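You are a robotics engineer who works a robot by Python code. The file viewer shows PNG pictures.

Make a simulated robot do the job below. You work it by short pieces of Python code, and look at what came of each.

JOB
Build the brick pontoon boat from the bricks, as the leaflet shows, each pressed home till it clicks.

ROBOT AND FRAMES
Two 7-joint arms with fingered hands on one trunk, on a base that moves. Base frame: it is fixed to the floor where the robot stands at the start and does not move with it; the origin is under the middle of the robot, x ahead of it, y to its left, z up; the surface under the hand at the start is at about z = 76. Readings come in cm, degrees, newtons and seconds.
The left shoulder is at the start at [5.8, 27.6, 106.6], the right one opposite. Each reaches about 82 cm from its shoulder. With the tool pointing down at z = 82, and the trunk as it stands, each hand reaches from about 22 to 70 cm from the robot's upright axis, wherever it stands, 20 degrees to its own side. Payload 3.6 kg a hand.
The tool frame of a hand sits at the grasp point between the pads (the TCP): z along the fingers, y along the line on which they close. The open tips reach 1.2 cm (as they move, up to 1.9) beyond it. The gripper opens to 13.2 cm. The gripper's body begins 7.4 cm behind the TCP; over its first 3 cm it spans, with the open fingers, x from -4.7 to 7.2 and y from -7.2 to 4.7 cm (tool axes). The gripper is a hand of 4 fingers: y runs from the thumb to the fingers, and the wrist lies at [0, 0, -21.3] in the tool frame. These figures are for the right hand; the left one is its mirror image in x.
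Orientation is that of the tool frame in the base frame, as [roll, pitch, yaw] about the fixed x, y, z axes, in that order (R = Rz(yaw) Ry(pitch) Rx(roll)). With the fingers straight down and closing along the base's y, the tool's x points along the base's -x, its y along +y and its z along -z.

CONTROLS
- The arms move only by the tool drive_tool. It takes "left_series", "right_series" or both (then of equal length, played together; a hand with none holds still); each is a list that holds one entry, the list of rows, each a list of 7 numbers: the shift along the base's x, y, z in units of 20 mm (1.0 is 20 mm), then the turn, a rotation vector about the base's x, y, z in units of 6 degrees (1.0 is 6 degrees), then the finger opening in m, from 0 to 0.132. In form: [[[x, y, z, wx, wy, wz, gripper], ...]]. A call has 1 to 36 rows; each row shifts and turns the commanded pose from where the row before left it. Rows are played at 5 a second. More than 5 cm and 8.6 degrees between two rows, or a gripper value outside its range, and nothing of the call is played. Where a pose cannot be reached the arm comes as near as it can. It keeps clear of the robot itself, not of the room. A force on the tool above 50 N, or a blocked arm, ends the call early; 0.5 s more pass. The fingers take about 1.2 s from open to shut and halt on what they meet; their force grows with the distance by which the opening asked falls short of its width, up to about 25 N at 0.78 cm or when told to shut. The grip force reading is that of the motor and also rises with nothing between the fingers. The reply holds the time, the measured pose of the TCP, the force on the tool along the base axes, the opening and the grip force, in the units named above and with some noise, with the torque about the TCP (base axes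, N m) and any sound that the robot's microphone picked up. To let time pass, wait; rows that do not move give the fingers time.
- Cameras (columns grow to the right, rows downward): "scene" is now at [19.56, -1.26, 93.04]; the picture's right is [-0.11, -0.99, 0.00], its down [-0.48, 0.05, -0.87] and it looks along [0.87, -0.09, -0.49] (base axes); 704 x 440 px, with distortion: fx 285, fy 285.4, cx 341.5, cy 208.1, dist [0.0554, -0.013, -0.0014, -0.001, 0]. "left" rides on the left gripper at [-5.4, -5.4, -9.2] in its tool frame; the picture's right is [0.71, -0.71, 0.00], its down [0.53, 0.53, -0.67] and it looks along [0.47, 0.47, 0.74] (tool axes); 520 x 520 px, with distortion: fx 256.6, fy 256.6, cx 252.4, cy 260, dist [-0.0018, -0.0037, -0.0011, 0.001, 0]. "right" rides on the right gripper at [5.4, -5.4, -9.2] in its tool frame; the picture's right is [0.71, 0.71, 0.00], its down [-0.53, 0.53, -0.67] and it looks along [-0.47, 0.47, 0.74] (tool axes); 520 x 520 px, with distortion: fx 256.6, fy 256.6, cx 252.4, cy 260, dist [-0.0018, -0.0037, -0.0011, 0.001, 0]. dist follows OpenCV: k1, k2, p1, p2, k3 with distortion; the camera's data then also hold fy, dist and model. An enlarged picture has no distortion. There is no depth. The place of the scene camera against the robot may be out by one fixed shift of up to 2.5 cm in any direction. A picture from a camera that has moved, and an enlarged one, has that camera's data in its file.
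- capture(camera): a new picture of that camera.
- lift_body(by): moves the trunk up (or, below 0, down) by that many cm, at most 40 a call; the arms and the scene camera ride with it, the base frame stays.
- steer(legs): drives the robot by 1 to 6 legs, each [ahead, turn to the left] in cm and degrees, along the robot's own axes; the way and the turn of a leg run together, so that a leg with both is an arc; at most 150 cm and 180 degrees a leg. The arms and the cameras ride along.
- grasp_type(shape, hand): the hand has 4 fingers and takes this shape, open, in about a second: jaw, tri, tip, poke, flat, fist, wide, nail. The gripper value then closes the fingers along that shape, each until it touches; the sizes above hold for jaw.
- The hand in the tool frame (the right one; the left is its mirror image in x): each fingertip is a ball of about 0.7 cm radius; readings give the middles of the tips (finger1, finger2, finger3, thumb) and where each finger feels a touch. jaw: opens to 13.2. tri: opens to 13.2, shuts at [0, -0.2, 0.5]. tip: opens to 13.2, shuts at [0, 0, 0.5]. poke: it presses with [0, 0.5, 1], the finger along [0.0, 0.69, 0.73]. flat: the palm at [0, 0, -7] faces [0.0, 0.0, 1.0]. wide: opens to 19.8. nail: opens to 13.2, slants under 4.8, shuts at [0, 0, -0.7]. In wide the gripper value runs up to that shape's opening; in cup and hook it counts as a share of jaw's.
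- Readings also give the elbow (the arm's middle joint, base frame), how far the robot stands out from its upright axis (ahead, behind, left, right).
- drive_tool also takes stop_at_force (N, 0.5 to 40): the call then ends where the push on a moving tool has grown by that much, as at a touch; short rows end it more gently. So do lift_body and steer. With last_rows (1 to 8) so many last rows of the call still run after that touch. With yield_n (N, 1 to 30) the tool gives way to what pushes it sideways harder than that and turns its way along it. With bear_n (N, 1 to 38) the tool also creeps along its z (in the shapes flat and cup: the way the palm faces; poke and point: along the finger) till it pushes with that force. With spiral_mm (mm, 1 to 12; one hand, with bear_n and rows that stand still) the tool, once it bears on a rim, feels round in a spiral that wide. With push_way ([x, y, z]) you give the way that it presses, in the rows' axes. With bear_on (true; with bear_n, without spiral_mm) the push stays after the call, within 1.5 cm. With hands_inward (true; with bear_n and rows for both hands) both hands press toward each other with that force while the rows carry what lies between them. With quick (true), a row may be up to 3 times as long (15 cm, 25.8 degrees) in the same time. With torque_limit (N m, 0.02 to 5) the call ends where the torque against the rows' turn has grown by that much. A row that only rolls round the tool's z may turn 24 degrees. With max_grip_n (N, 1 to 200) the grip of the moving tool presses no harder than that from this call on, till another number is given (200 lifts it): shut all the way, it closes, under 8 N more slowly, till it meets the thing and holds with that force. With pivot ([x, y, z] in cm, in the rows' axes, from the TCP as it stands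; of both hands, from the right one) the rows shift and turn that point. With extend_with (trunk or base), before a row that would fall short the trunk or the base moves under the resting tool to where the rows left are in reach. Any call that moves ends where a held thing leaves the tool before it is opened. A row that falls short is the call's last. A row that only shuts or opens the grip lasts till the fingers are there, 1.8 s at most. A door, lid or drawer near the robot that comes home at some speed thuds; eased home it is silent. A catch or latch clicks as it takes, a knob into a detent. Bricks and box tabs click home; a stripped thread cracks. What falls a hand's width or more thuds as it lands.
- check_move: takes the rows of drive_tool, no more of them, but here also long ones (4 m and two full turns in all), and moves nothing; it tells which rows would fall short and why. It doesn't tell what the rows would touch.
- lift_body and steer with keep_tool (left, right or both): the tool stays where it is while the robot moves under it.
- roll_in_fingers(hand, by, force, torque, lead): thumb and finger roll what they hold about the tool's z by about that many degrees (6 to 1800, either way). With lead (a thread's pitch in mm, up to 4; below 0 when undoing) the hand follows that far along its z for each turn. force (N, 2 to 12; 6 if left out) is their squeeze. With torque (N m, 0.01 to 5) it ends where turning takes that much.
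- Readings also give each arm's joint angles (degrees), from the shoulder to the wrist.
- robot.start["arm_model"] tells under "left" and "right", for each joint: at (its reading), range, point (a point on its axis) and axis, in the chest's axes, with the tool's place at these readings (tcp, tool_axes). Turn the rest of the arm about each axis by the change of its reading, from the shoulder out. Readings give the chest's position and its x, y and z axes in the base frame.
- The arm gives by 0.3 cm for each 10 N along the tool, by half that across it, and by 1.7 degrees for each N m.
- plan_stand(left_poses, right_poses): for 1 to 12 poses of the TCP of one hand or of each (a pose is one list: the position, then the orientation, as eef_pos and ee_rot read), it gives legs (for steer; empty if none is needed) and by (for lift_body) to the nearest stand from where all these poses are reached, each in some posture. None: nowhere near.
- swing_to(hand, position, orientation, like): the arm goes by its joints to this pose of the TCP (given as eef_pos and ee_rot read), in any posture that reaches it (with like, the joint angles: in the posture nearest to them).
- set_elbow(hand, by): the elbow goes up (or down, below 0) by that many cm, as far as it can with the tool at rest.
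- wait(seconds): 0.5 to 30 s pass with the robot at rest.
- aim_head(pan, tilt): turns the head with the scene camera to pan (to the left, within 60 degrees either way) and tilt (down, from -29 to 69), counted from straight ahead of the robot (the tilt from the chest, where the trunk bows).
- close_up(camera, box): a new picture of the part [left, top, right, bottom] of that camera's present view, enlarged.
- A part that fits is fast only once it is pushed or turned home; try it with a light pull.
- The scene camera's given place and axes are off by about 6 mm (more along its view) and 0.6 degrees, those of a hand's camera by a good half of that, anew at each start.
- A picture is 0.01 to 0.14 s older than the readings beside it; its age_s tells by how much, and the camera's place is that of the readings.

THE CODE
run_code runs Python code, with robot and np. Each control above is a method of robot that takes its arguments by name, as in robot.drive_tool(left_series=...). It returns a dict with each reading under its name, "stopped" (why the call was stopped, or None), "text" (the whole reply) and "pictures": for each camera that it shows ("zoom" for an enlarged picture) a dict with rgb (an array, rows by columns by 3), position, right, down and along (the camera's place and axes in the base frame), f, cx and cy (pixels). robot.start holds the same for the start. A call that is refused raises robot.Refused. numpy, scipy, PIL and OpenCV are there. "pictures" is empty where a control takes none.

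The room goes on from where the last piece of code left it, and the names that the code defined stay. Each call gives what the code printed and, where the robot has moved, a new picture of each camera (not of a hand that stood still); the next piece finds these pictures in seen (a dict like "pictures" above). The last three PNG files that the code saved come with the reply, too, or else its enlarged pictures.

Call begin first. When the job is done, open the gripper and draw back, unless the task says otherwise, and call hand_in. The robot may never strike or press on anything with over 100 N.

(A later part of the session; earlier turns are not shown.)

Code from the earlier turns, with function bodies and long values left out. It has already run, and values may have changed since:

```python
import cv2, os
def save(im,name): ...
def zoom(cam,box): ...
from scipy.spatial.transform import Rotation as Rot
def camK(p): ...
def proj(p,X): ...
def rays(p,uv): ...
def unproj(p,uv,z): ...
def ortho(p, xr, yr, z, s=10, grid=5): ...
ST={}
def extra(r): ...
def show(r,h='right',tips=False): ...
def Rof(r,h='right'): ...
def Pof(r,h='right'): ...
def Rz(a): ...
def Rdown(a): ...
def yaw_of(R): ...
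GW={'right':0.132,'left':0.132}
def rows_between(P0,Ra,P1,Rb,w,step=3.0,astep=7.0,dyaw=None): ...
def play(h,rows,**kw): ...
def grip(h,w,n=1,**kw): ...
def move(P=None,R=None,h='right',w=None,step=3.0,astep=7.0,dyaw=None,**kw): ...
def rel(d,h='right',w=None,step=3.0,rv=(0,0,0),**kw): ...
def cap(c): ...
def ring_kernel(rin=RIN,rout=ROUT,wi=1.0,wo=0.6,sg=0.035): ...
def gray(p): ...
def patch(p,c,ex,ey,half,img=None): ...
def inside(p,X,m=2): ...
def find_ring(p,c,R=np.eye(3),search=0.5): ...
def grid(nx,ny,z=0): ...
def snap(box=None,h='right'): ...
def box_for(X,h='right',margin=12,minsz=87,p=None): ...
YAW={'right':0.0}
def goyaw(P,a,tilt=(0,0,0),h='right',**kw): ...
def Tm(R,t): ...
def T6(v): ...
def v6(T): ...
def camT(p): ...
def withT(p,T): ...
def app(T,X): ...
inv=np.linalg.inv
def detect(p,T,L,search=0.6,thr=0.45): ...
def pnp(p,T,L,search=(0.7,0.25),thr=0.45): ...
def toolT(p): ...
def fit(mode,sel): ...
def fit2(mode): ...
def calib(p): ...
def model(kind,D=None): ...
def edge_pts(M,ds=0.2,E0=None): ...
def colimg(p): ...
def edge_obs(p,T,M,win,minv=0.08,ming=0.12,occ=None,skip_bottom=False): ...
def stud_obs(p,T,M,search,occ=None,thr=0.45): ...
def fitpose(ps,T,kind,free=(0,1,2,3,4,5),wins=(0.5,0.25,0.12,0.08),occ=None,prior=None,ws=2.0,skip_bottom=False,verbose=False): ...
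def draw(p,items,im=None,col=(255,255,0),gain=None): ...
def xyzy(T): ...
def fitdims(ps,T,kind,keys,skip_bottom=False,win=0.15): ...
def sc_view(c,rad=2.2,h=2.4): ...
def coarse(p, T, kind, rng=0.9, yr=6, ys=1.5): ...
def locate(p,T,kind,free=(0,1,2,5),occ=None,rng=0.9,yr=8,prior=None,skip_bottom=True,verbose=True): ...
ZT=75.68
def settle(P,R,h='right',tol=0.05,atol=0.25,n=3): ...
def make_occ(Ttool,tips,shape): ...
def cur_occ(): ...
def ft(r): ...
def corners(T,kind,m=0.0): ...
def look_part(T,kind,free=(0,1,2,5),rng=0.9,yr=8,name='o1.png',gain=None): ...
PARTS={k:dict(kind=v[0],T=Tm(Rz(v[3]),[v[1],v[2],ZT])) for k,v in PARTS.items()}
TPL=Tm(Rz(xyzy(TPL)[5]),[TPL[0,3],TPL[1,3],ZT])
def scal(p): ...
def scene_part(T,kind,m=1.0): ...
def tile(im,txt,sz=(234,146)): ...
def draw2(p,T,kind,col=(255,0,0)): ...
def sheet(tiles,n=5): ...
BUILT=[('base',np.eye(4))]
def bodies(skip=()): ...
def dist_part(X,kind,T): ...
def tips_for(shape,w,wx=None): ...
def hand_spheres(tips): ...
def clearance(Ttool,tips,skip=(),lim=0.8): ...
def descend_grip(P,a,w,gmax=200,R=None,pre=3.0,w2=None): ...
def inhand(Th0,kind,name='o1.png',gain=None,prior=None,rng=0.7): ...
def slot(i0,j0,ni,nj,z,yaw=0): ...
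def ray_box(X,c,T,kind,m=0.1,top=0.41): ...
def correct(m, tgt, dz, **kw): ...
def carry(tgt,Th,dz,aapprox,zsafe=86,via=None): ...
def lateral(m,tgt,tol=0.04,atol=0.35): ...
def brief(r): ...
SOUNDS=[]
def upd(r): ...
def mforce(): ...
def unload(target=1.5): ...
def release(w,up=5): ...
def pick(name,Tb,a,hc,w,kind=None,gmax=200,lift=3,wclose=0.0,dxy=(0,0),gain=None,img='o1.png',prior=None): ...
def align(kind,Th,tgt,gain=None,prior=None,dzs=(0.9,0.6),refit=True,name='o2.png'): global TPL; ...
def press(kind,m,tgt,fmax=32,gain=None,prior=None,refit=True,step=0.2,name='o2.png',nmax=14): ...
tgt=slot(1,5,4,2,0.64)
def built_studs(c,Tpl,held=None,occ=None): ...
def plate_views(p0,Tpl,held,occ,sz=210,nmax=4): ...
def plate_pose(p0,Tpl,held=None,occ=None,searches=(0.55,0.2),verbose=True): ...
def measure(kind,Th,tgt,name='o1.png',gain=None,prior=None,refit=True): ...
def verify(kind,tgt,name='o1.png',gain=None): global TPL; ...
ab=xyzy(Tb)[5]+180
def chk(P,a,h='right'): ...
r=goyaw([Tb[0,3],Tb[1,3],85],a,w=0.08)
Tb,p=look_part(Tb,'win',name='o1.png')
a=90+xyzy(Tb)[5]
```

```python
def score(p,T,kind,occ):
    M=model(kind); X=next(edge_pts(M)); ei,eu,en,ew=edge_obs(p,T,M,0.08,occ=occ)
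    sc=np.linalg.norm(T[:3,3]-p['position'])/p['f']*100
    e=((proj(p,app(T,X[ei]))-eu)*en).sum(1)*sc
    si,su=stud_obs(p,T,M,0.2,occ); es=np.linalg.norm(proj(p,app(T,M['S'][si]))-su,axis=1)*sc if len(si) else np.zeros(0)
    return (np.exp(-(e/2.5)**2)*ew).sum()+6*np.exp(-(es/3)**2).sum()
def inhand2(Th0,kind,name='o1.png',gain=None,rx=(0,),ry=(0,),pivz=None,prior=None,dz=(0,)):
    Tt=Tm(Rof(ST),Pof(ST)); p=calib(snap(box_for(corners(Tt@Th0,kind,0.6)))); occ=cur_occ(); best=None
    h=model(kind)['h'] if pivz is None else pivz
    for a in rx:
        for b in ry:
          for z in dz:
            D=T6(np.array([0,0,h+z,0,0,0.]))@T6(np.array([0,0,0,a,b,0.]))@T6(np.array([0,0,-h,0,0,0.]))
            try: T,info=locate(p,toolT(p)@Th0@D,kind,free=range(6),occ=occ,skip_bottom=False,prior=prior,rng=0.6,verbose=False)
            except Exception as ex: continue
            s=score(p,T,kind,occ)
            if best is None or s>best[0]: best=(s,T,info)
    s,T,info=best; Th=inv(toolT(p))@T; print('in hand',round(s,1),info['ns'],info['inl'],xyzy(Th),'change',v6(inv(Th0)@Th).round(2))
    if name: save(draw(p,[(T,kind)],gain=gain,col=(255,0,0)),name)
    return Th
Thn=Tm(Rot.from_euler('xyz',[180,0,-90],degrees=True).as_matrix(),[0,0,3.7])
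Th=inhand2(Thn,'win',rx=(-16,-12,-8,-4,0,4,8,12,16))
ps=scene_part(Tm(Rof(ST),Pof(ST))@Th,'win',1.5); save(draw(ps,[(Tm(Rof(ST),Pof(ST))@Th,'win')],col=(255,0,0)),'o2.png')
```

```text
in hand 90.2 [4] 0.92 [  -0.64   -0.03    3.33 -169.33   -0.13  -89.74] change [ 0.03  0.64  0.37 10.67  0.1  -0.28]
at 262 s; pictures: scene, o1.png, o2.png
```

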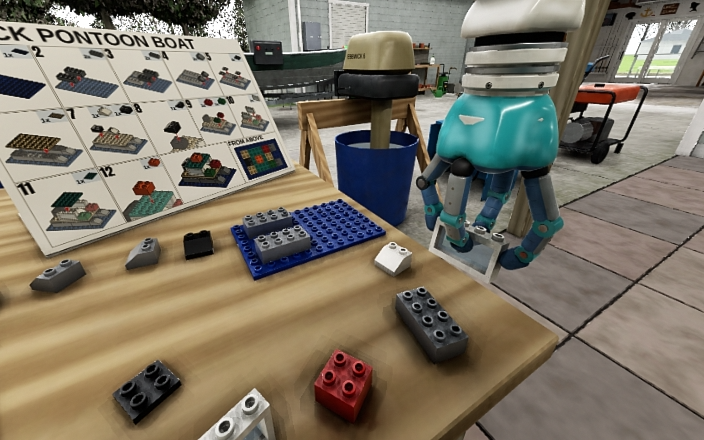

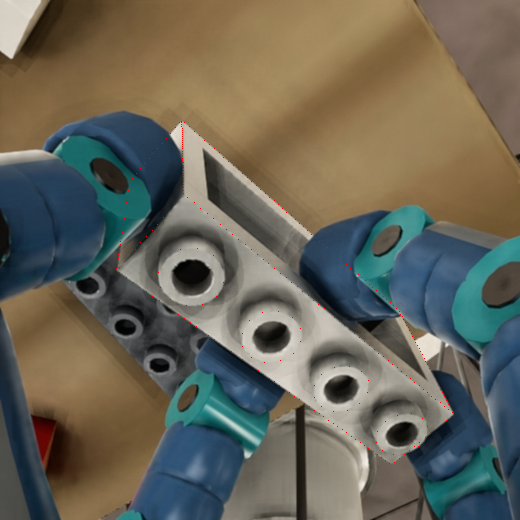

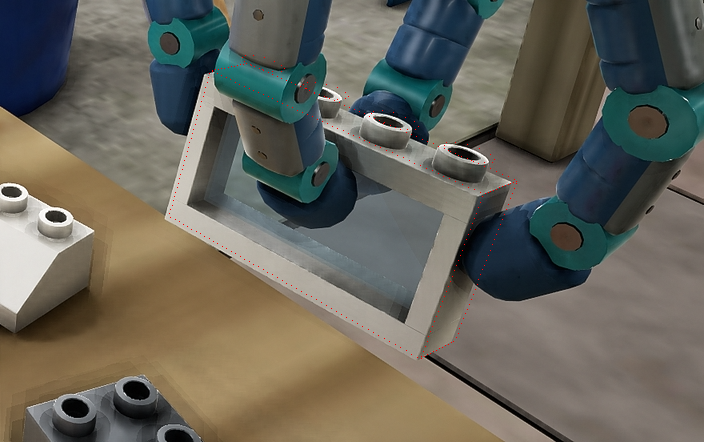

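```python
def putdown(name,Th,xy,yaw,aapprox,w,zsafe=85,up=4,f=2.0):
    kind=PARTS[name]['kind']; Tt=Tm(Rz(yaw),[xy[0],xy[1],ZT+0.5]); Tn=Tt@inv(Th)
    a=yaw_of(Tn[:3,:3]); a+=360*round((aapprox-a)/360); print('yaw',a)
    if Pof(ST)[2]<zsafe-0.3: r=rel([0,0,zsafe-Pof(ST)[2]],step=2)
    r=goyaw(np.r_[Tn[:2,3],max(zsafe,Tn[2,3])],a)
    r=move(Tn[:3,3]+[0,0,1.5],Tn[:3,:3],step=1.5,stop_at_force=5)
    r=move(Tn[:3,3],Tn[:3,:3],step=1.0,stop_at_force=4); r=settle(Tn[:3,3],Tn[:3,:3],tol=0.15,atol=0.4,n=1)
    r=rel([0,0,-1.0],step=0.12,stop_at_force=f); show(r)
    Tb=Tm(Rof(ST),Pof(ST))@Th; print('down at',xyzy(Tb))
    if not r['stopped']: return None
    F=mforce()
    if F[2]>2.5: rel([0,0,(F[2]-1)/25])
    w0=ST['right_grip_width']/100
    r=play('right',[[0,0,0,0,0,0,x] for x in np.linspace(w0,w,4)]+[[0,0,0,0,0,0,w]]*4); ft(r)
    r=rel([0,0,up],step=1.0,stop_at_force=4)
    PARTS[name]['used']=False; PARTS[name]['T']=Tm(Rz(xyzy(Tb)[5]),[Tb[0,3],Tb[1,3],ZT])
    return PARTS[name]['T']
print(xyzy(Tm(Rof(ST),Pof(ST))@Th))
T=putdown('w2',Th,(49.5,-16.5),80,170,0.08,up=5)
PARTS['w2']['T'],p=look_part(T,'win')
```

```text
[ 40.41 -31.72  80.32  10.77   0.33  -3.26]
yaw 170.27632617921844
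R [49.58, -16.68, 79.1] [-179.7, -10.3, -9.7] F [0.7, -0.3, 1.9] M [0.05, 0.01, 0.0] w 4.3 gf 13.9 stop stopped in row 7 (right hand): the force on the tool changed by as much as was asked; the commanded pose now lies on the row's line, as far along as the tool got right_touch: [[0.74, 0.02, 0.02], [0.0, 3.08, 0.34], [-0.34, -0.06, 0.28], [0.0, -3.12, 0.42]] | right joints allow a turn about the tool's z of: [190.0, -220.0] | stopped in row 7 (right hand): the force on the tool changed by as much as was asked; the commanded pose now lies on the row's line, as far along as the tool got
down at [ 49.56 -16.62  75.71   0.37  -0.22  80.07]
[[4.62, -0.03, 0.48], [0.0, 4.6, 0.55], [-4.6, -0.01, 0.51], [0.0, -4.73, 0.52]] 7.94 0.0 None
win {'ne': [112], 'ns': [4], 'med': 0.04, 'inl': 0.99}
[ 49.48 -16.56  75.71   0.     0.    79.96]
at 279 s; pictures: scene, right, o1.png
```

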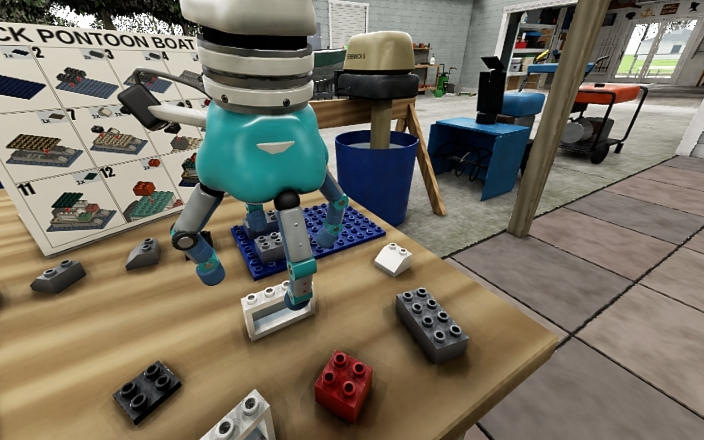

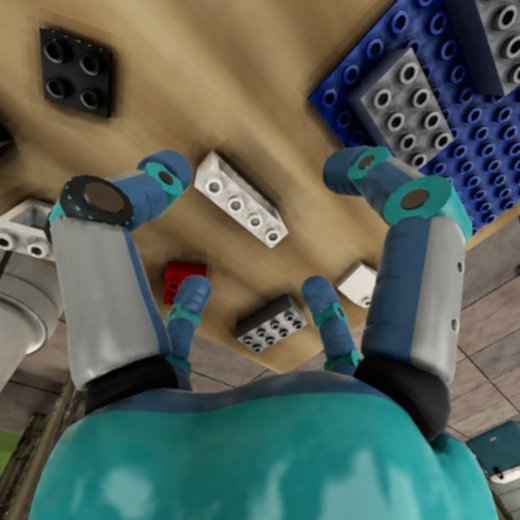

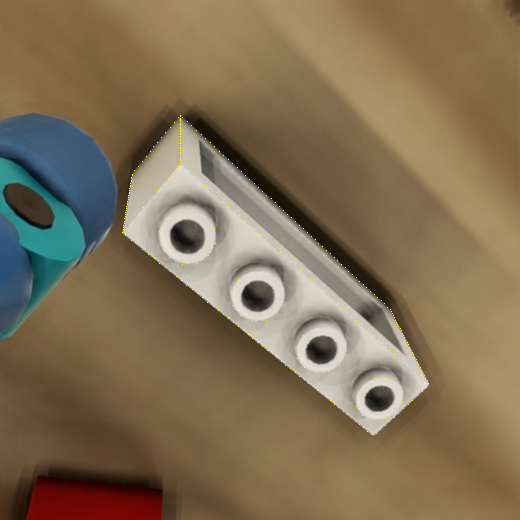

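```python
def close_full(gmax,w=0.0):
    r=grip('right',w,max_grip_n=gmax)
    for k in range(6):
        if r['right_finger_force']>min(gmax,22)*0.75: break
        r=grip('right',w,n=5)
    r=grip('right',w,n=4); ft(r); return r
def pick(name,Tb,a,hc,w,kind=None,gmax=200,lift=3,dxy=(0,0),gain=None,img='o1.png',prior=None,rx=(0,),ry=(0,)):
    kind=kind or PARTS[name]['kind']; P=app(Tb,[dxy[0],dxy[1],0]); P[2]=Tb[2,3]*0.5+ZT*0.5+hc+0.5
    if not descend_grip(P,a,w): return None
    Th0=inv(Tm(Rof(ST),Pof(ST)))@Tb
    r=close_full(gmax)
    r=rel([0,0,lift],step=1); ft(r); r=upd(robot.wait(seconds=1.5))
    PARTS[name]['used']=True
    return inhand2(Th0,kind,name=img,gain=gain,prior=prior,rx=rx,ry=ry)
def sh(tgt,dx=0,dy=0): 
    T=tgt.copy(); T[0,3]+=dx; T[1,3]+=dy; return T
def align(kind,Th,tgt,gain=None,prior=None,dzs=(0.9,0.6),refit=True,name='o2.png',bias=(0,0)):
    m=measure(kind,Th,tgt,name=name,gain=gain,prior=prior,refit=refit)
    if np.hypot(*m['err'][:2])>0.7 or abs(m['err'][5])>4: print('LARGE ERROR'); return m,False
    for k,dz in enumerate(dzs):
        b=np.array(bias)*(1 if k<len(dzs)-1 else 0.2)
        r=correct(m,sh(tgt,*b),dz,stop_at_force=4)
        if r['stopped']: show(r); return m,False
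        m=measure(kind,m['Th'],tgt,name=name,gain=gain,prior=prior,refit=refit)
    for k in range(4):
        if lateral(m,tgt,0.07,0.6): break
        correct(m,sh(tgt,*b),dzs[-1],stop_at_force=4); m=measure(kind,m['Th'],tgt,name=name,gain=gain,prior=prior,refit=refit)
    return m,lateral(m,tgt,0.1,0.9)
Tb=PARTS['g3']['T']; ab=xyzy(Tb)[5]+180
print(clearance(Tm(Rdown(ab+45),np.r_[Tb[:2,3],ZT+1.9]),tips_for('jaw',6.6)))
r=goyaw([Tb[0,3],Tb[1,3],84],ab+45,w=0.075); show(r,tips=True)
Tb,p=look_part(Tb,'b24',name=None); ab=xyzy(Tb)[5]+180
Th=pick('g3',Tb,ab+45,1.4,0.066)
tgt=slot(5,1,4,2,0.64)
print(clearance(TPL@tgt@inv(Th),ST['right_fingertips']))
carry(sh(tgt,0.25),Th,2.8,125,zsafe=84)
m,ok=align('b24',Th,tgt,bias=(0.2,0),dzs=(1.0,0.6)); print(ok)
```

```text
{'g3': 0.5, 'table': 0.65}
R [40.0, -26.32, 83.79] [-179.7, -0.2, 24.9] F [0.5, 0.6, 0.1] M [-0.02, 0.02, 0.0] w 7.48 gf 0.1 stop None right joints allow a turn about the tool's z of: [210.0, -130.0]
   tips [[4.41, 0.03, 0.49], [-0.01, 4.42, 0.48], [-4.46, 0.01, 0.52], [0.02, -4.4, 0.46]] q [38.9, 65.8, -42.6, 143.8, -105.4, 99.3, -36.6]
b24 {'ne': [106], 'ns': [8], 'med': 0.028, 'inl': 0.99}
[ 39.82 -26.4   75.63   0.     0.   -20.13]
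R [39.71, -26.44, 77.45] [180.0, -0.4, 24.3] F [0.4, -0.9, -0.6] M [-0.01, -0.04, 0.0] w 6.55 gf 0.0 stop None right joints allow a turn about the tool's z of: [220.0, -140.0]
[[2.81, -0.02, 0.43], [0.06, 2.68, 0.51], [-2.7, -0.08, 0.36], [0.01, -2.5, 0.44]] 4.17 24.9 [[2.64, 0.25, 0.7], [0.41, 2.52, 0.63], [-2.49, -0.29, 0.99], [-0.31, -2.42, 0.86]]
[[2.89, -0.08, 0.44], [0.06, 2.68, 0.51], [-2.7, -0.08, 0.36], [0.01, -2.5, 0.44]] 4.17 25.4 [[2.57, 0.27, 0.73], [0.3, 2.51, 0.56], [-2.49, -0.32, 1.01], [-0.25, -2.49, 0.79]]
in hand 73.5 [7] 0.97 [   0.07    0.07    1.73 -179.13   -0.17   45.74] change [ 0.02 -0.07  0.1   1.15 -0.12 -1.31]
{'B0base': 0.11, 'B1b24': 0.17}
yaw 125.87607310960006
R [57.75, -28.68, 80.69] [179.2, 0.5, -53.8] F [-0.1, 0.3, 0.1] M [0.0, 0.0, 0.0] w 4.19 gf 24.9 stop None right_touch: [[2.54, 0.21, 0.7], [0.3, 2.6, 0.69], [-2.49, -0.35, 0.91], [-0.32, -2.5, 0.77]] | right joints allow a turn about the tool's z of: [160.0, -190.0]
  plate n=38/46 med=0.13 [ 61.29 -27.57  75.7    0.13   0.11 -99.8 ]
    held [7] 0.97 [   0.07    0.07    1.7  -179.44    0.29   45.54]  ERR [ 0.19 -0.12  2.68 -0.49 -0.62  0.47]
  plate n=36/38 med=0.18 [ 61.36 -27.52  75.69   0.32   0.15 -99.8 ]
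    held [7] 0.99 [   0.08    0.05    1.7  -179.34    0.35   45.55]  ERR [ 0.14  0.03  0.96  0.27 -0.15 -0.15]
  plate n=30/33 med=0.18 [ 61.32 -27.49  75.75   0.27   0.21 -99.7 ]
    held [7] 0.98 [   0.09    0.04    1.69 -179.24    0.39   45.46]  ERR [-0.02  0.03  0.56 -0.15  0.04 -0.06]
True
at 300 s; pictures: scene, right, o1.png, o2.png
```

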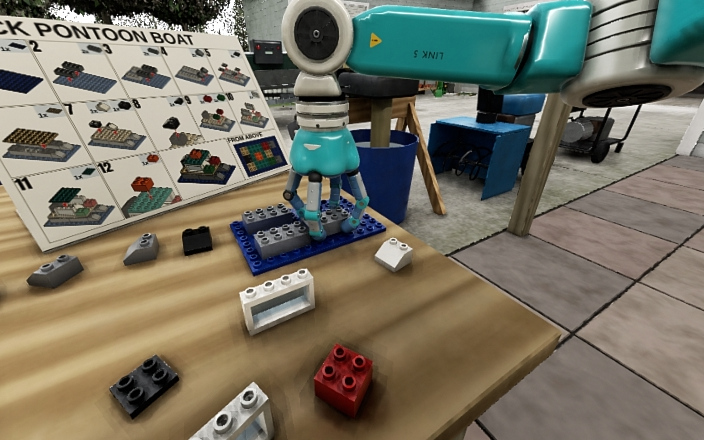

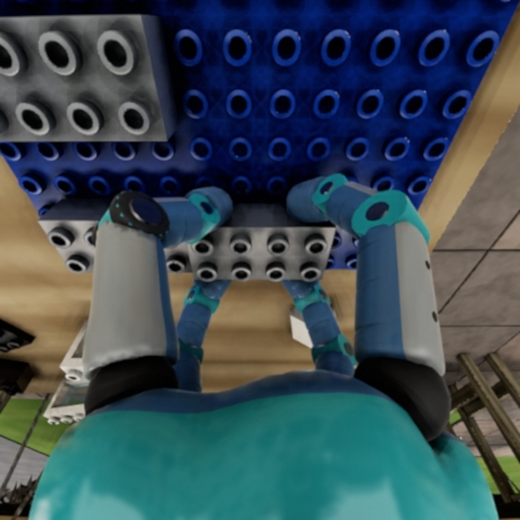

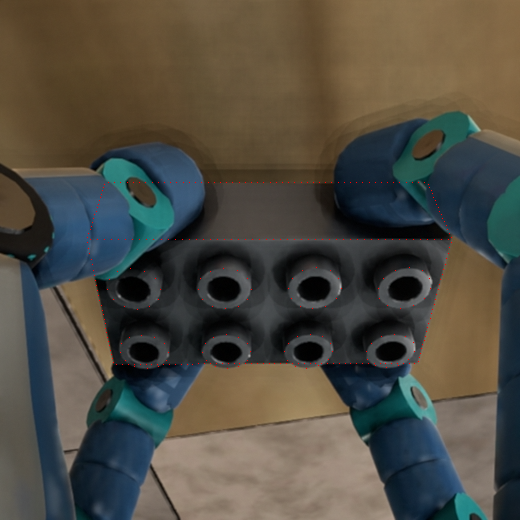

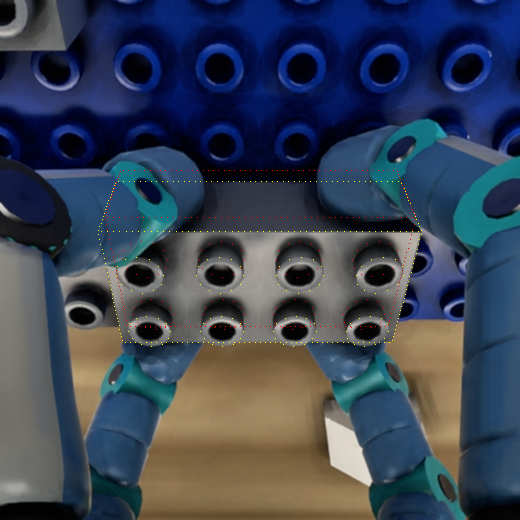

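```python
m,ok=press('b24',m,tgt); print(ok, ST['right_elbow'])
if ok:
    release(0.058,up=5); verify('b24',tgt); BUILT.append(('b24',tgt))
```

```text
plate n=29/31 med=0.22 [ 61.29 -27.45  75.57   0.25   0.2  -99.72]
    held [7] 0.98 [   0.08    0.05    1.69 -179.35    0.47   45.41]  ERR [-0.01 -0.01  0.38 -0.25 -0.04  0.01]
  F [-0.17  1.73  4.41] z 78.26 
  F [-2.16  0.05  8.3 ] z 78.24 
  F [-2.65 -0.24 10.6 ] z 78.23 
  F [-0.67 -0.71 15.52] z 78.29 
  F [-2.04  0.44 17.48] z 78.25 
  F [-1.   -0.71 18.09] z 77.97 
  F [-2.08 -1.28 23.35] z 77.96 
  F [-2.08 -1.59 25.73] z 77.96 
  F [-2.57 -1.67 29.45] z 77.95 
  F [-2.26 -0.96 32.77] z 77.94 
  plate n=31/32 med=0.22 [ 61.38 -27.37  75.55   0.24   0.02 -99.84]
    held [7] 0.98 [   0.07    0.08    1.66 -179.59    0.53   45.46]  ERR [ 0.   -0.04  0.11  0.1  -0.2  -0.02]
False [36.89, -48.57, 98.14]
at 314 s; pictures: scene, right, o2.png
```

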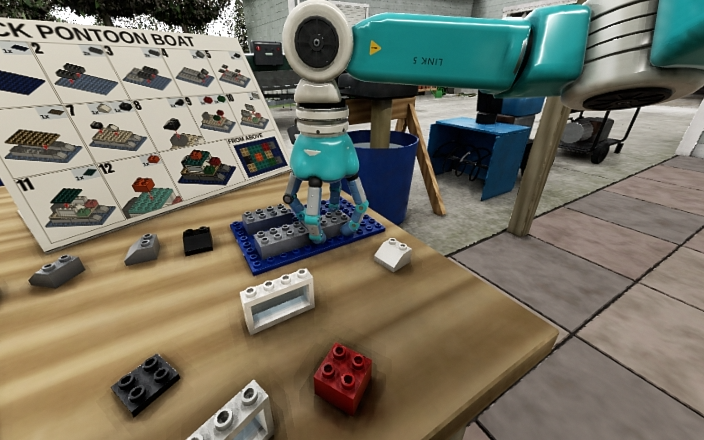

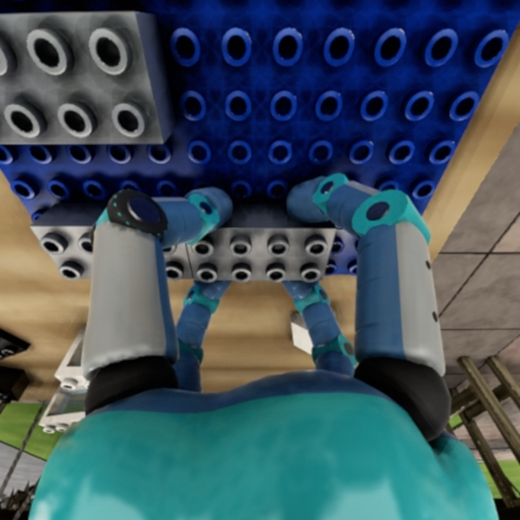

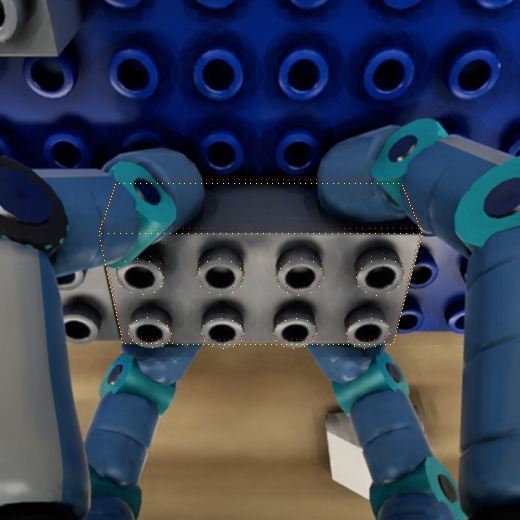

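```python
print(ST['last'].get('right_touch'))
release(0.058,up=4); verify('b24',tgt)
def top_press(xy_local,ztop,a,fmax=32,step=0.25,start=1.2,nmax=14,stop_click=True,shut=True,R=None):
    # press with the four shut fingertips on the point xy_local (plate frame); ztop: height of the stud tops there when seated
    X=app(TPL,[xy_local[0],xy_local[1],ztop]); R=Rdown(a) if R is None else R
    if shut and GW['right']>0: r=grip('right',0.0,n=3,max_grip_n=200)
    P=X+[0,0,1.35+start]
    r=goyaw(np.r_[P[:2],max(Pof(ST)[2],P[2])],a); r=move(P,R,step=1.0,stop_at_force=4)
    if r['stopped']: show(r); return False
    r=settle(P,R,tol=0.12,atol=0.5,n=2)
    n0=len(SOUNDS); r=rel([0,0,-start-0.6],step=0.15,stop_at_force=4); z0=r['right_eef_pos'][2]
    print('  touch at',round(z0-X[2],2),r['right_contact_force'],bool(r['stopped'])); F=np.zeros(3); log=[]
    for k in range(nmax):
        if len(SOUNDS)>n0 and stop_click: break
        r=play('right',[[F[0]/150/2,F[1]/150/2,-step/2,0,0,0,GW['right']]]+[[0,0,0,0,0,0,GW['right']]]*3); F=np.array(r.get('right_mean force',r['right_contact_force']))
        log.append((round(float(F[2]),1),round(float(r['right_eef_pos'][2]-X[2]),2)))
        if r['stopped'] or F[2]>fmax: break
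    print('  press',log,F,r['stopped'] or ''); ft(r)
    r=rel([0,0,F[2]/20+1.5],step=0.7)
    return len(SOUNDS)>n0
ok=top_press(tgt[:2,3],0.64+1.92+0.41,125); print(ok)
r=rel([0,0,2],w=0.075); verify('b24',tgt,name='o2.png')
```

```text
[[2.73, 0.29, 0.73], [0.26, 2.6, 0.76], [-2.65, -0.32, 0.98], [-0.29, -2.59, 0.96]]
  unloaded [ 0.44 -0.99  2.59]
[[3.77, 0.0, 0.48], [0.0, 3.84, 0.58], [-3.72, -0.02, 0.6], [-0.02, -3.58, 0.51]] 5.96 0.1 [[3.92, 0.15, 1.26], [0.14, 3.88, 1.34], None, None]
  plate n=45/45 med=0.10 [ 61.26 -27.5   75.64   0.19   0.12 -99.87]
    verify [6] 0.82 [ 0.   -0.14  0.09 -1.88 -0.19 -0.06]
  touch at 1.65 [1.0, 0.9, 2.4] True
  ** SOUND 334.9 heard: click
  press [(6.2, 1.63), (10.0, 1.61), (13.3, 1.6), (16.4, 1.62), (20.7, 1.6), (26.7, 1.51)] [-1.69 -2.67 26.71] 
[[0.49, 0.0, 0.6], [-0.09, 0.64, 0.62], [-0.39, 0.04, 0.62], [0.04, -0.48, 0.42]] 0.0 25.0 None
True
  plate n=46/49 med=0.07 [ 61.26 -27.46  75.63   0.48   0.07 -99.84]
    verify [4] 1.0 [ 0.01 -0.01  0.02 -0.3  -0.26 -0.  ]
at 337 s; pictures: scene, right, o1.png, o2.png
```

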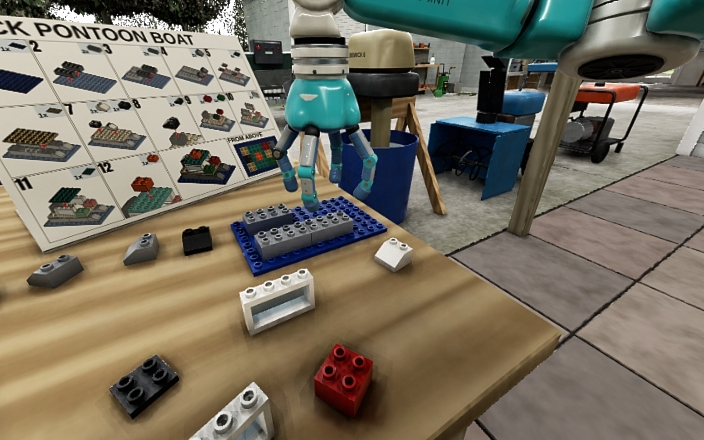

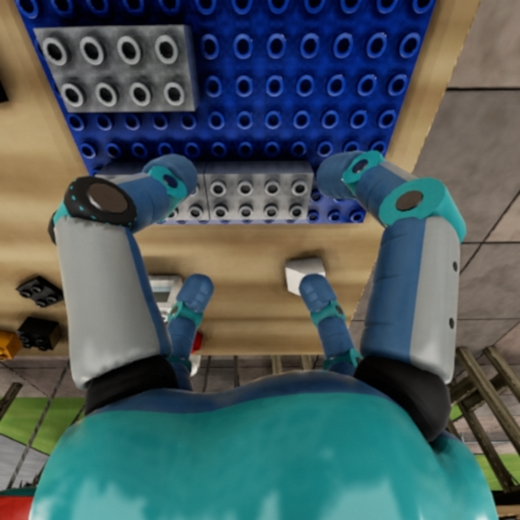

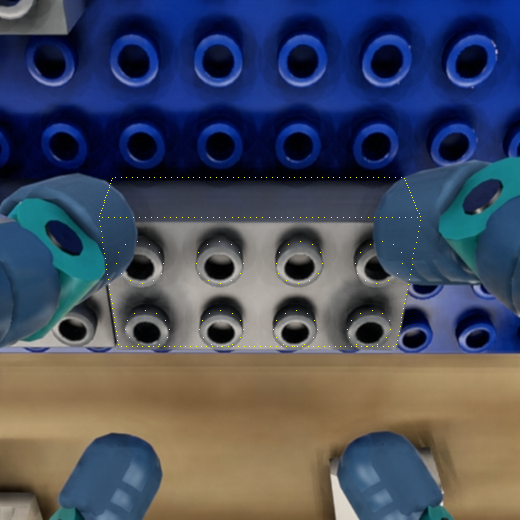

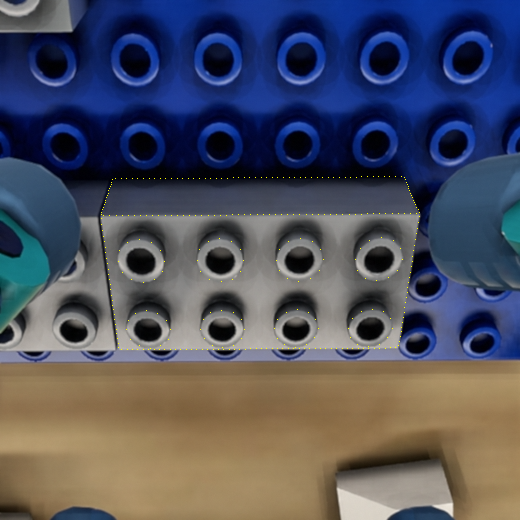

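```python
BUILT.append(('b24',tgt))
V=[]
for P,a in[((52,-32,92),100),((52,-6,92),135)]:
    d=Rdown(a)@np.array([-0.707,0.707,0]); ax=np.cross([0,0,-1],d)
    r=goyaw(P,a,tilt=ax*32); p=calib(snap()); V.append(p)
save(np.hstack([V[0]['rgb'],V[1]['rgb']]),'o1.png')
r=goyaw((55,-15,92),125)
r=upd(robot.aim_head(pan=60,tilt=25))
```

```text
at 347 s; pictures: scene, right, o1.png
```

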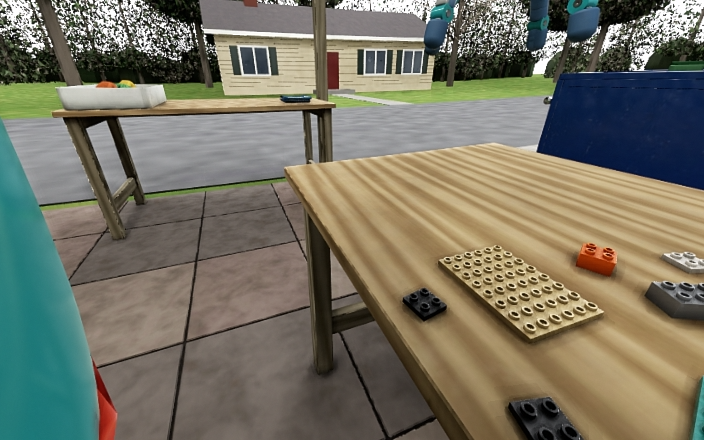

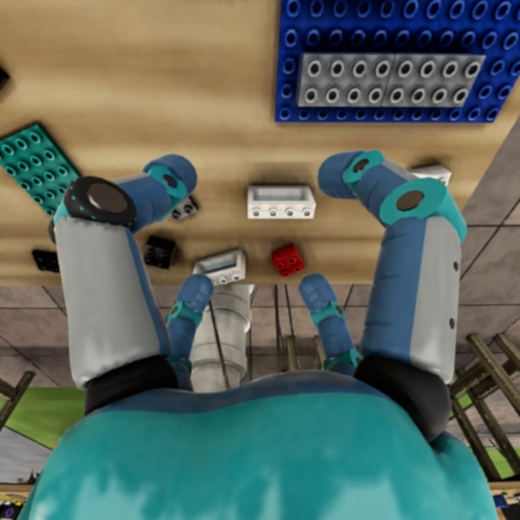

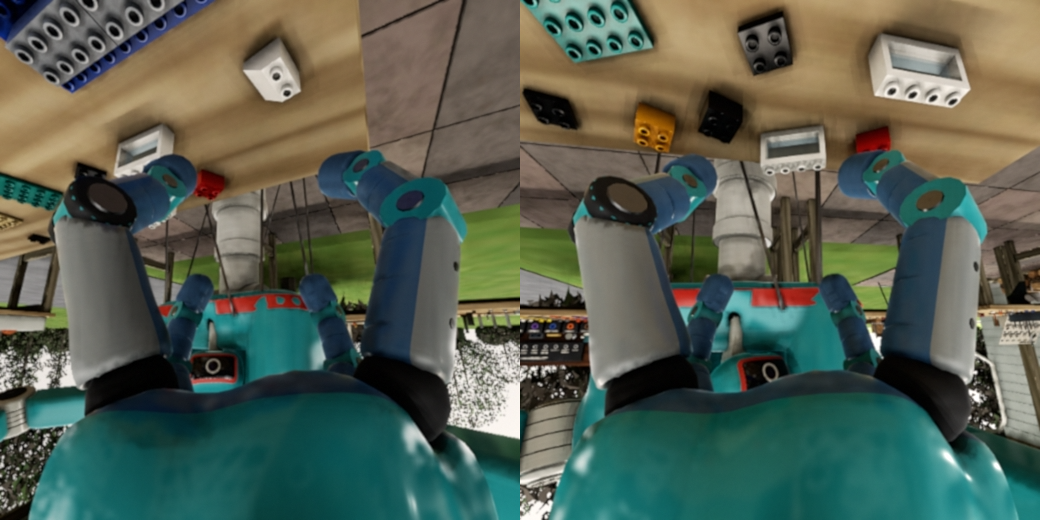

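```python
def tri(ps,uvs):
    A=np.zeros((3,3));b=np.zeros(3);L=[]
    for p,uv in zip(ps,uvs):
        c,v=rays(p,uv); v=v[0]; M=np.eye(3)-np.outer(v,v); A+=M;b+=M@c;L.append((c,v))
    X=np.linalg.solve(A,b); return X,[round(float(np.linalg.norm(np.cross(X-c,v))),2) for c,v in L]
print(tri(V,[(233,310),(263,305)]))
print('edge',unproj(V[1],[(10,145),(150,153),(260,158),(470,160)],ZT))
print('edge r',unproj(V[0],[(360,10),(364,80),(367,150),(260,190)],ZT))
save(np.hstack([cv2.resize(v['rgb'][140:400,130:390],(650,650),interpolation=cv2.INTER_CUBIC) for v in V]),'o1.png')
def ps_(P,a): return [float(x) for x in P]+[float(x) for x in Rot.from_matrix(Rdown(a)).as_euler('xyz',degrees=True)]
print(robot.plan_stand(right_poses=[ps_([69.4,12.4,77.5],100),ps_([69.4,20.6,77.5],100),ps_([46,26,77.5],100),ps_([58,-33,78],100),ps_([57,23,77.5],100)])['text'])
```

```text
(array([23.94 , -7.526, 91.348]), [0.12, 0.12])
edge [[ 40.218  20.161  75.68 ]
 [ 38.529   5.499  75.68 ]
 [ 37.352  -7.11   75.68 ]
 [ 36.386 -32.828  75.68 ]]
edge r [[ 47.902 -37.644  75.68 ]
 [ 42.698 -36.702  75.68 ]
 [ 33.622 -34.978  75.68 ]
 [ 33.871 -20.551  75.68 ]]
legs: [[0.0, 56.3], [27.04, 0.0], [0.0, -56.3]]
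by: 0.0
at 347 s; pictures: scene, o1.png
```

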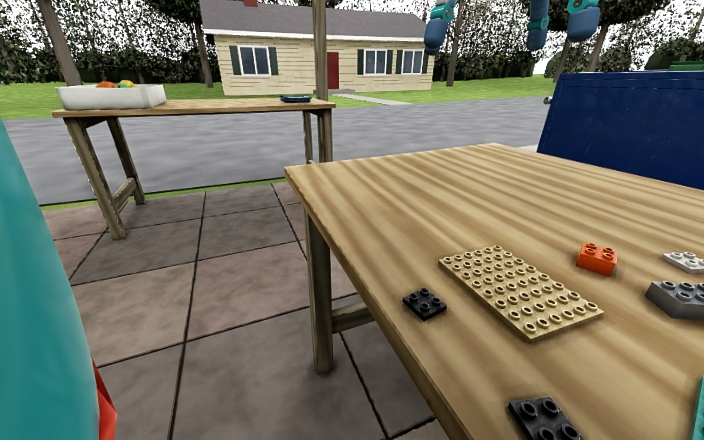

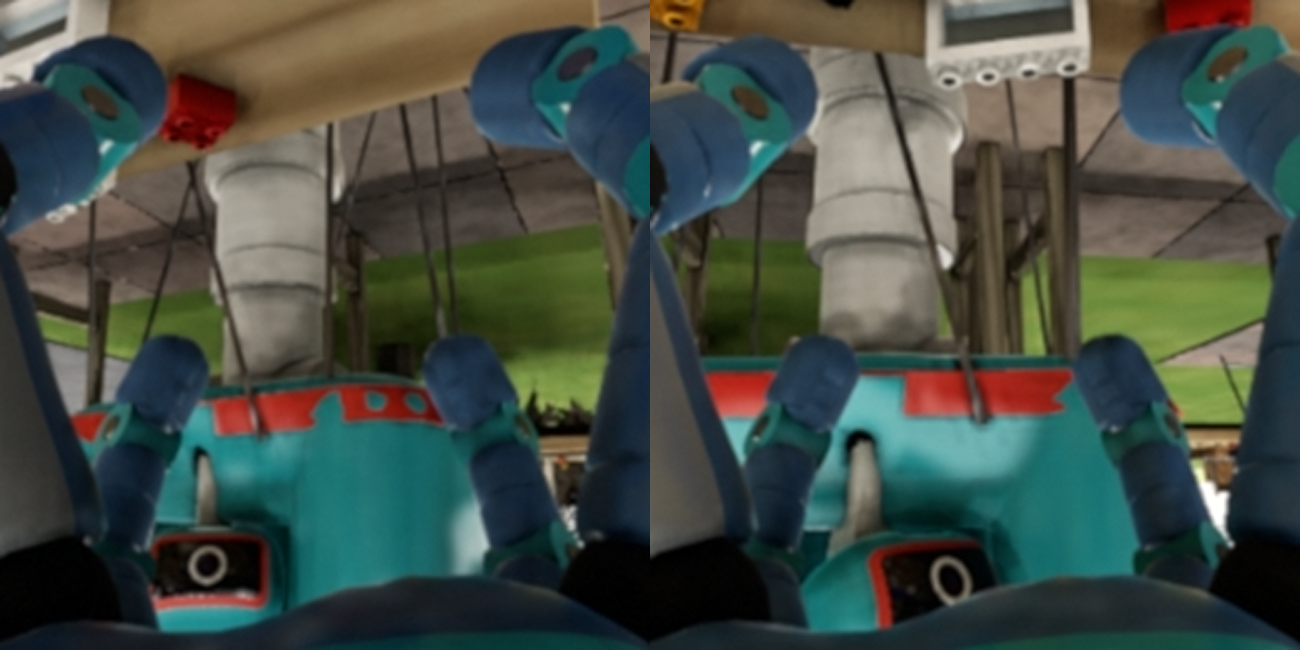

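```python
r=upd(robot.steer(legs=[[0,32]])); print(r['robot x, y, heading'],r['stopped'],extra(r)); YAW['right']+=32
show(r,tips=True); print(r['right_elbow'],r['chest position'])
r=upd(robot.aim_head(pan=-45,tilt=28))
for P,a in[((69.4,12.4,77.5),190),((69.4,20.6,77.5),190),((46,26,77.5),170),((64,-29,78),125),((57,-34,78),80),((57,-20,78),125),((45,-32,78),80),((45,-2,78),150)]:
    print(P,end=' '); 
    cur=YAW['right']; rows=rows_between(Pof(ST),Rof(ST),P,Rdown(a),GW['right'],step=10,astep=25,dyaw=a-cur)
    t=robot.check_move(right_series=[[[float(v) for v in x] for x in rows]])['text']; print(t.split('right fingertips')[0][:300].strip())
```

```text
[13.13, -2.11, 31.3] None 
R [57.9, 7.41, 91.93] [-179.8, 0.0, -23.2] F [-0.1, -0.5, 0.4] M [0.03, 0.0, -0.01] w 7.48 gf 0.0 stop None 
   tips [[4.46, -0.04, 0.44], [-0.02, 4.35, 0.48], [-4.4, -0.06, 0.51], [0.01, -4.34, 0.51]] q [86.1, 50.2, -72.7, 108.1, -86.7, 87.9, 39.9]
[63.12, -21.11, 113.95] [14.27, -1.67, 110.21]
(69.4, 12.4, 77.5) every row is in reach
(69.4, 20.6, 77.5) every row is in reach
(46, 26, 77.5) every row is in reach
(64, -29, 78) every row is in reach
(57, -34, 78) every row is in reach
(57, -20, 78) every row is in reach
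(45, -32, 78) right hand would fall short: row 3, 4, 5 (row 3: joint 4, 6 at its end (1 is at the shoulder); short by 4.5 cm and 8.0 degrees; the last pose is in reach with the trunk moved by 5.0 cm; with extend_with the robot looks for a place from which the rows are in reach)
(45, -2, 78) every row is in reach
at 351 s; pictures: scene, right, left
```

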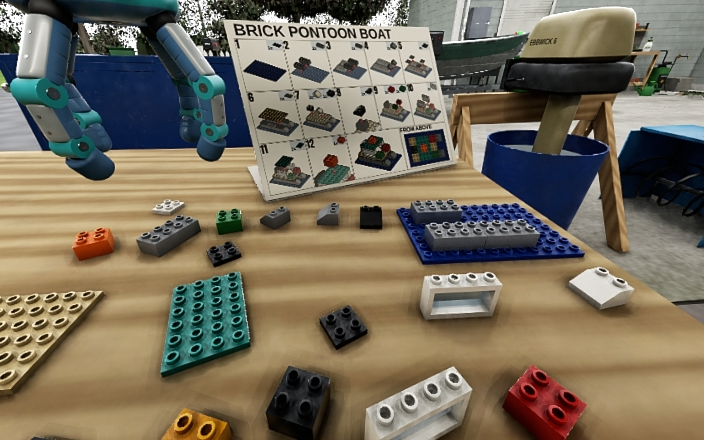

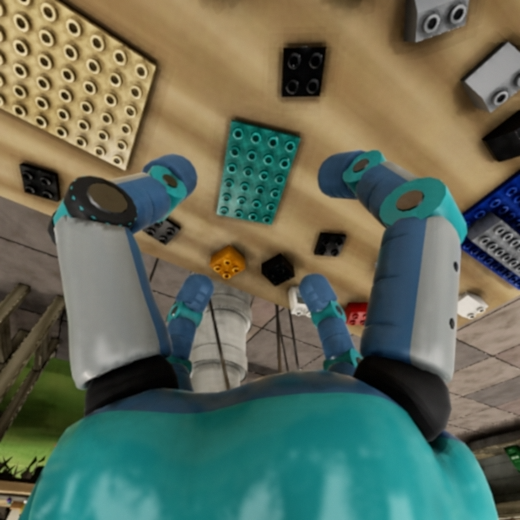

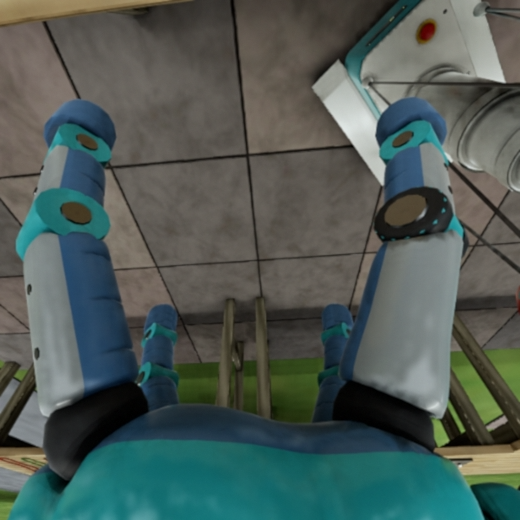

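```python
Tb=PARTS['g4']['T']; ab=xyzy(Tb)[5]+180
r=goyaw([Tb[0,3],Tb[1,3],84],ab+45,w=0.075); show(r,tips=True)
Tb,p=look_part(Tb,'b24',name=None,rng=0.78); print('shift',(Tb-PARTS['g4']['T'])[:3,3]); ab=xyzy(Tb)[5]+180; PARTS['g4']['T']=Tb
save(draw(p,[(Tb,'b24')],col=(255,0,0)),'o1.png')
print(clearance(Tm(Rdown(ab+45),np.r_[Tb[:2,3],ZT+2.0]),tips_for('jaw',6.6)))
```

```text
R [69.27, 12.31, 83.96] [-179.9, 0.0, 9.4] F [0.6, 0.5, -0.9] M [-0.03, -0.02, 0.03] w 7.48 gf 0.1 stop None right joints allow a turn about the tool's z of: [190.0, -150.0]
   tips [[4.46, -0.04, 0.44], [-0.02, 4.35, 0.48], [-4.4, -0.06, 0.51], [0.01, -4.34, 0.51]] q [81.5, 37.7, -76.6, 72.2, -92.1, 82.2, -17.7]
b24 {'ne': [97], 'ns': [8], 'med': 0.03, 'inl': 0.99}
[ 69.24  12.81  75.75   0.     0.   -36.25]
shift [-0.191  0.421  0.068]
{'g4': 0.5, 'green': 0.48, 'or': 0.4, 'table': 0.75}
at 353 s; pictures: scene, right, o1.png
```

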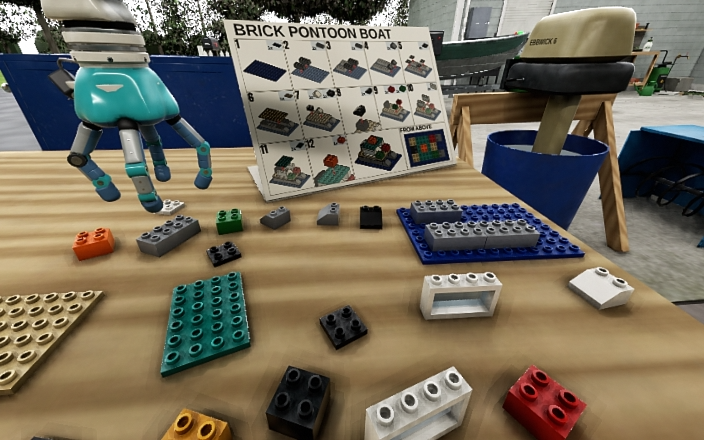

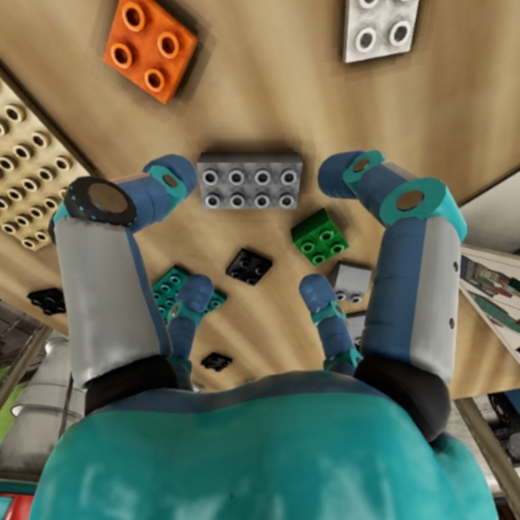

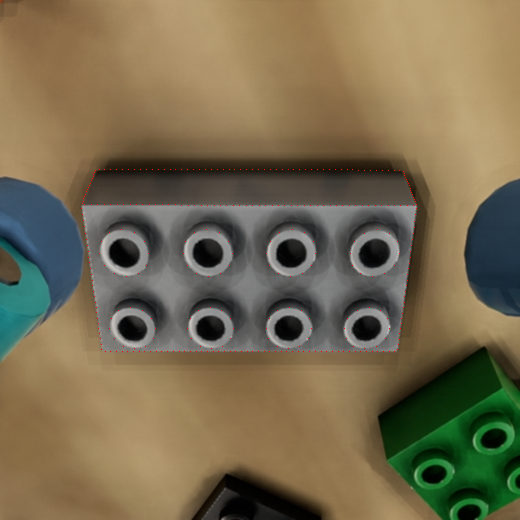

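```python
Th=pick('g4',Tb,ab+45,1.55,0.066)
tgt=slot(5,5,4,2,0.64)
print(clearance(TPL@tgt@inv(Th),ST['right_fingertips']))
carry(sh(tgt,0.25),Th,3.2,125,zsafe=85,via=((62,-10,85),150)); print(ST['right_elbow'],ST['right_joint angles'])
m=measure('b24',Th,tgt,name='o2.png')
im=draw(m['pw'],[(m['Tpl']@T,k) for k,T in BUILT]); save(im,'o3.png')
```

```text
R [69.23, 12.75, 77.64] [180.0, 0.1, 8.8] F [-0.9, 0.0, 0.3] M [0.01, 0.02, 0.01] w 6.56 gf 0.2 stop None right joints allow a turn about the tool's z of: [190.0, -150.0]
[[2.7, 0.04, 0.52], [-0.04, 2.55, 0.32], [-2.75, 0.0, 0.39], [0.05, -2.74, 0.33]] 4.45 25.1 [[2.47, 0.25, 0.96], [0.2, 2.59, 0.59], [-2.5, -0.24, 0.5], [-0.18, -2.33, 0.41]]
[[2.7, 0.04, 0.52], [-0.04, 2.55, 0.32], [-2.75, 0.0, 0.39], [0.05, -2.74, 0.33]] 4.45 24.7 [[2.51, 0.28, 0.91], [0.25, 2.53, 0.53], [-2.52, -0.23, 0.47], [-0.24, -2.34, 0.43]]
in hand 78.5 [6] 1.0 [ -0.03   0.06   1.9  179.05  -0.34  45.3 ] change [ 0.05 -0.12 -0.01 -1.02  0.41 -0.25]
{'B0base': 0.29, 'B2b24': 0.3}
yaw 125.45826058317152
R [64.11, -29.7, 81.38] [-179.7, -0.8, -54.4] F [0.2, 0.7, 0.6] M [0.02, -0.02, 0.03] w 4.43 gf 25.2 stop None right_touch: [[2.5, 0.3, 1.0], [0.18, 2.55, 0.59], [-2.53, -0.29, 0.59], [-0.18, -2.45, 0.39]] | right joints allow a turn about the tool's z of: [140.0, -190.0]
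[49.34, -48.85, 119.33] [49.7, 108.7, -77.6, 123.7, -91.5, 55.2, 24.8]
  plate n=22/22 med=0.08 [ 61.25 -27.43  75.65  -0.05   0.02 -99.97]
    held [6] 0.98 [ -0.01   0.05   1.9  179.43  -0.51  45.43]  ERR [ 0.19 -0.08  3.12  0.33  0.08  0.15]
at 371 s; pictures: scene, right, o1.png, o2.png, o3.png
```

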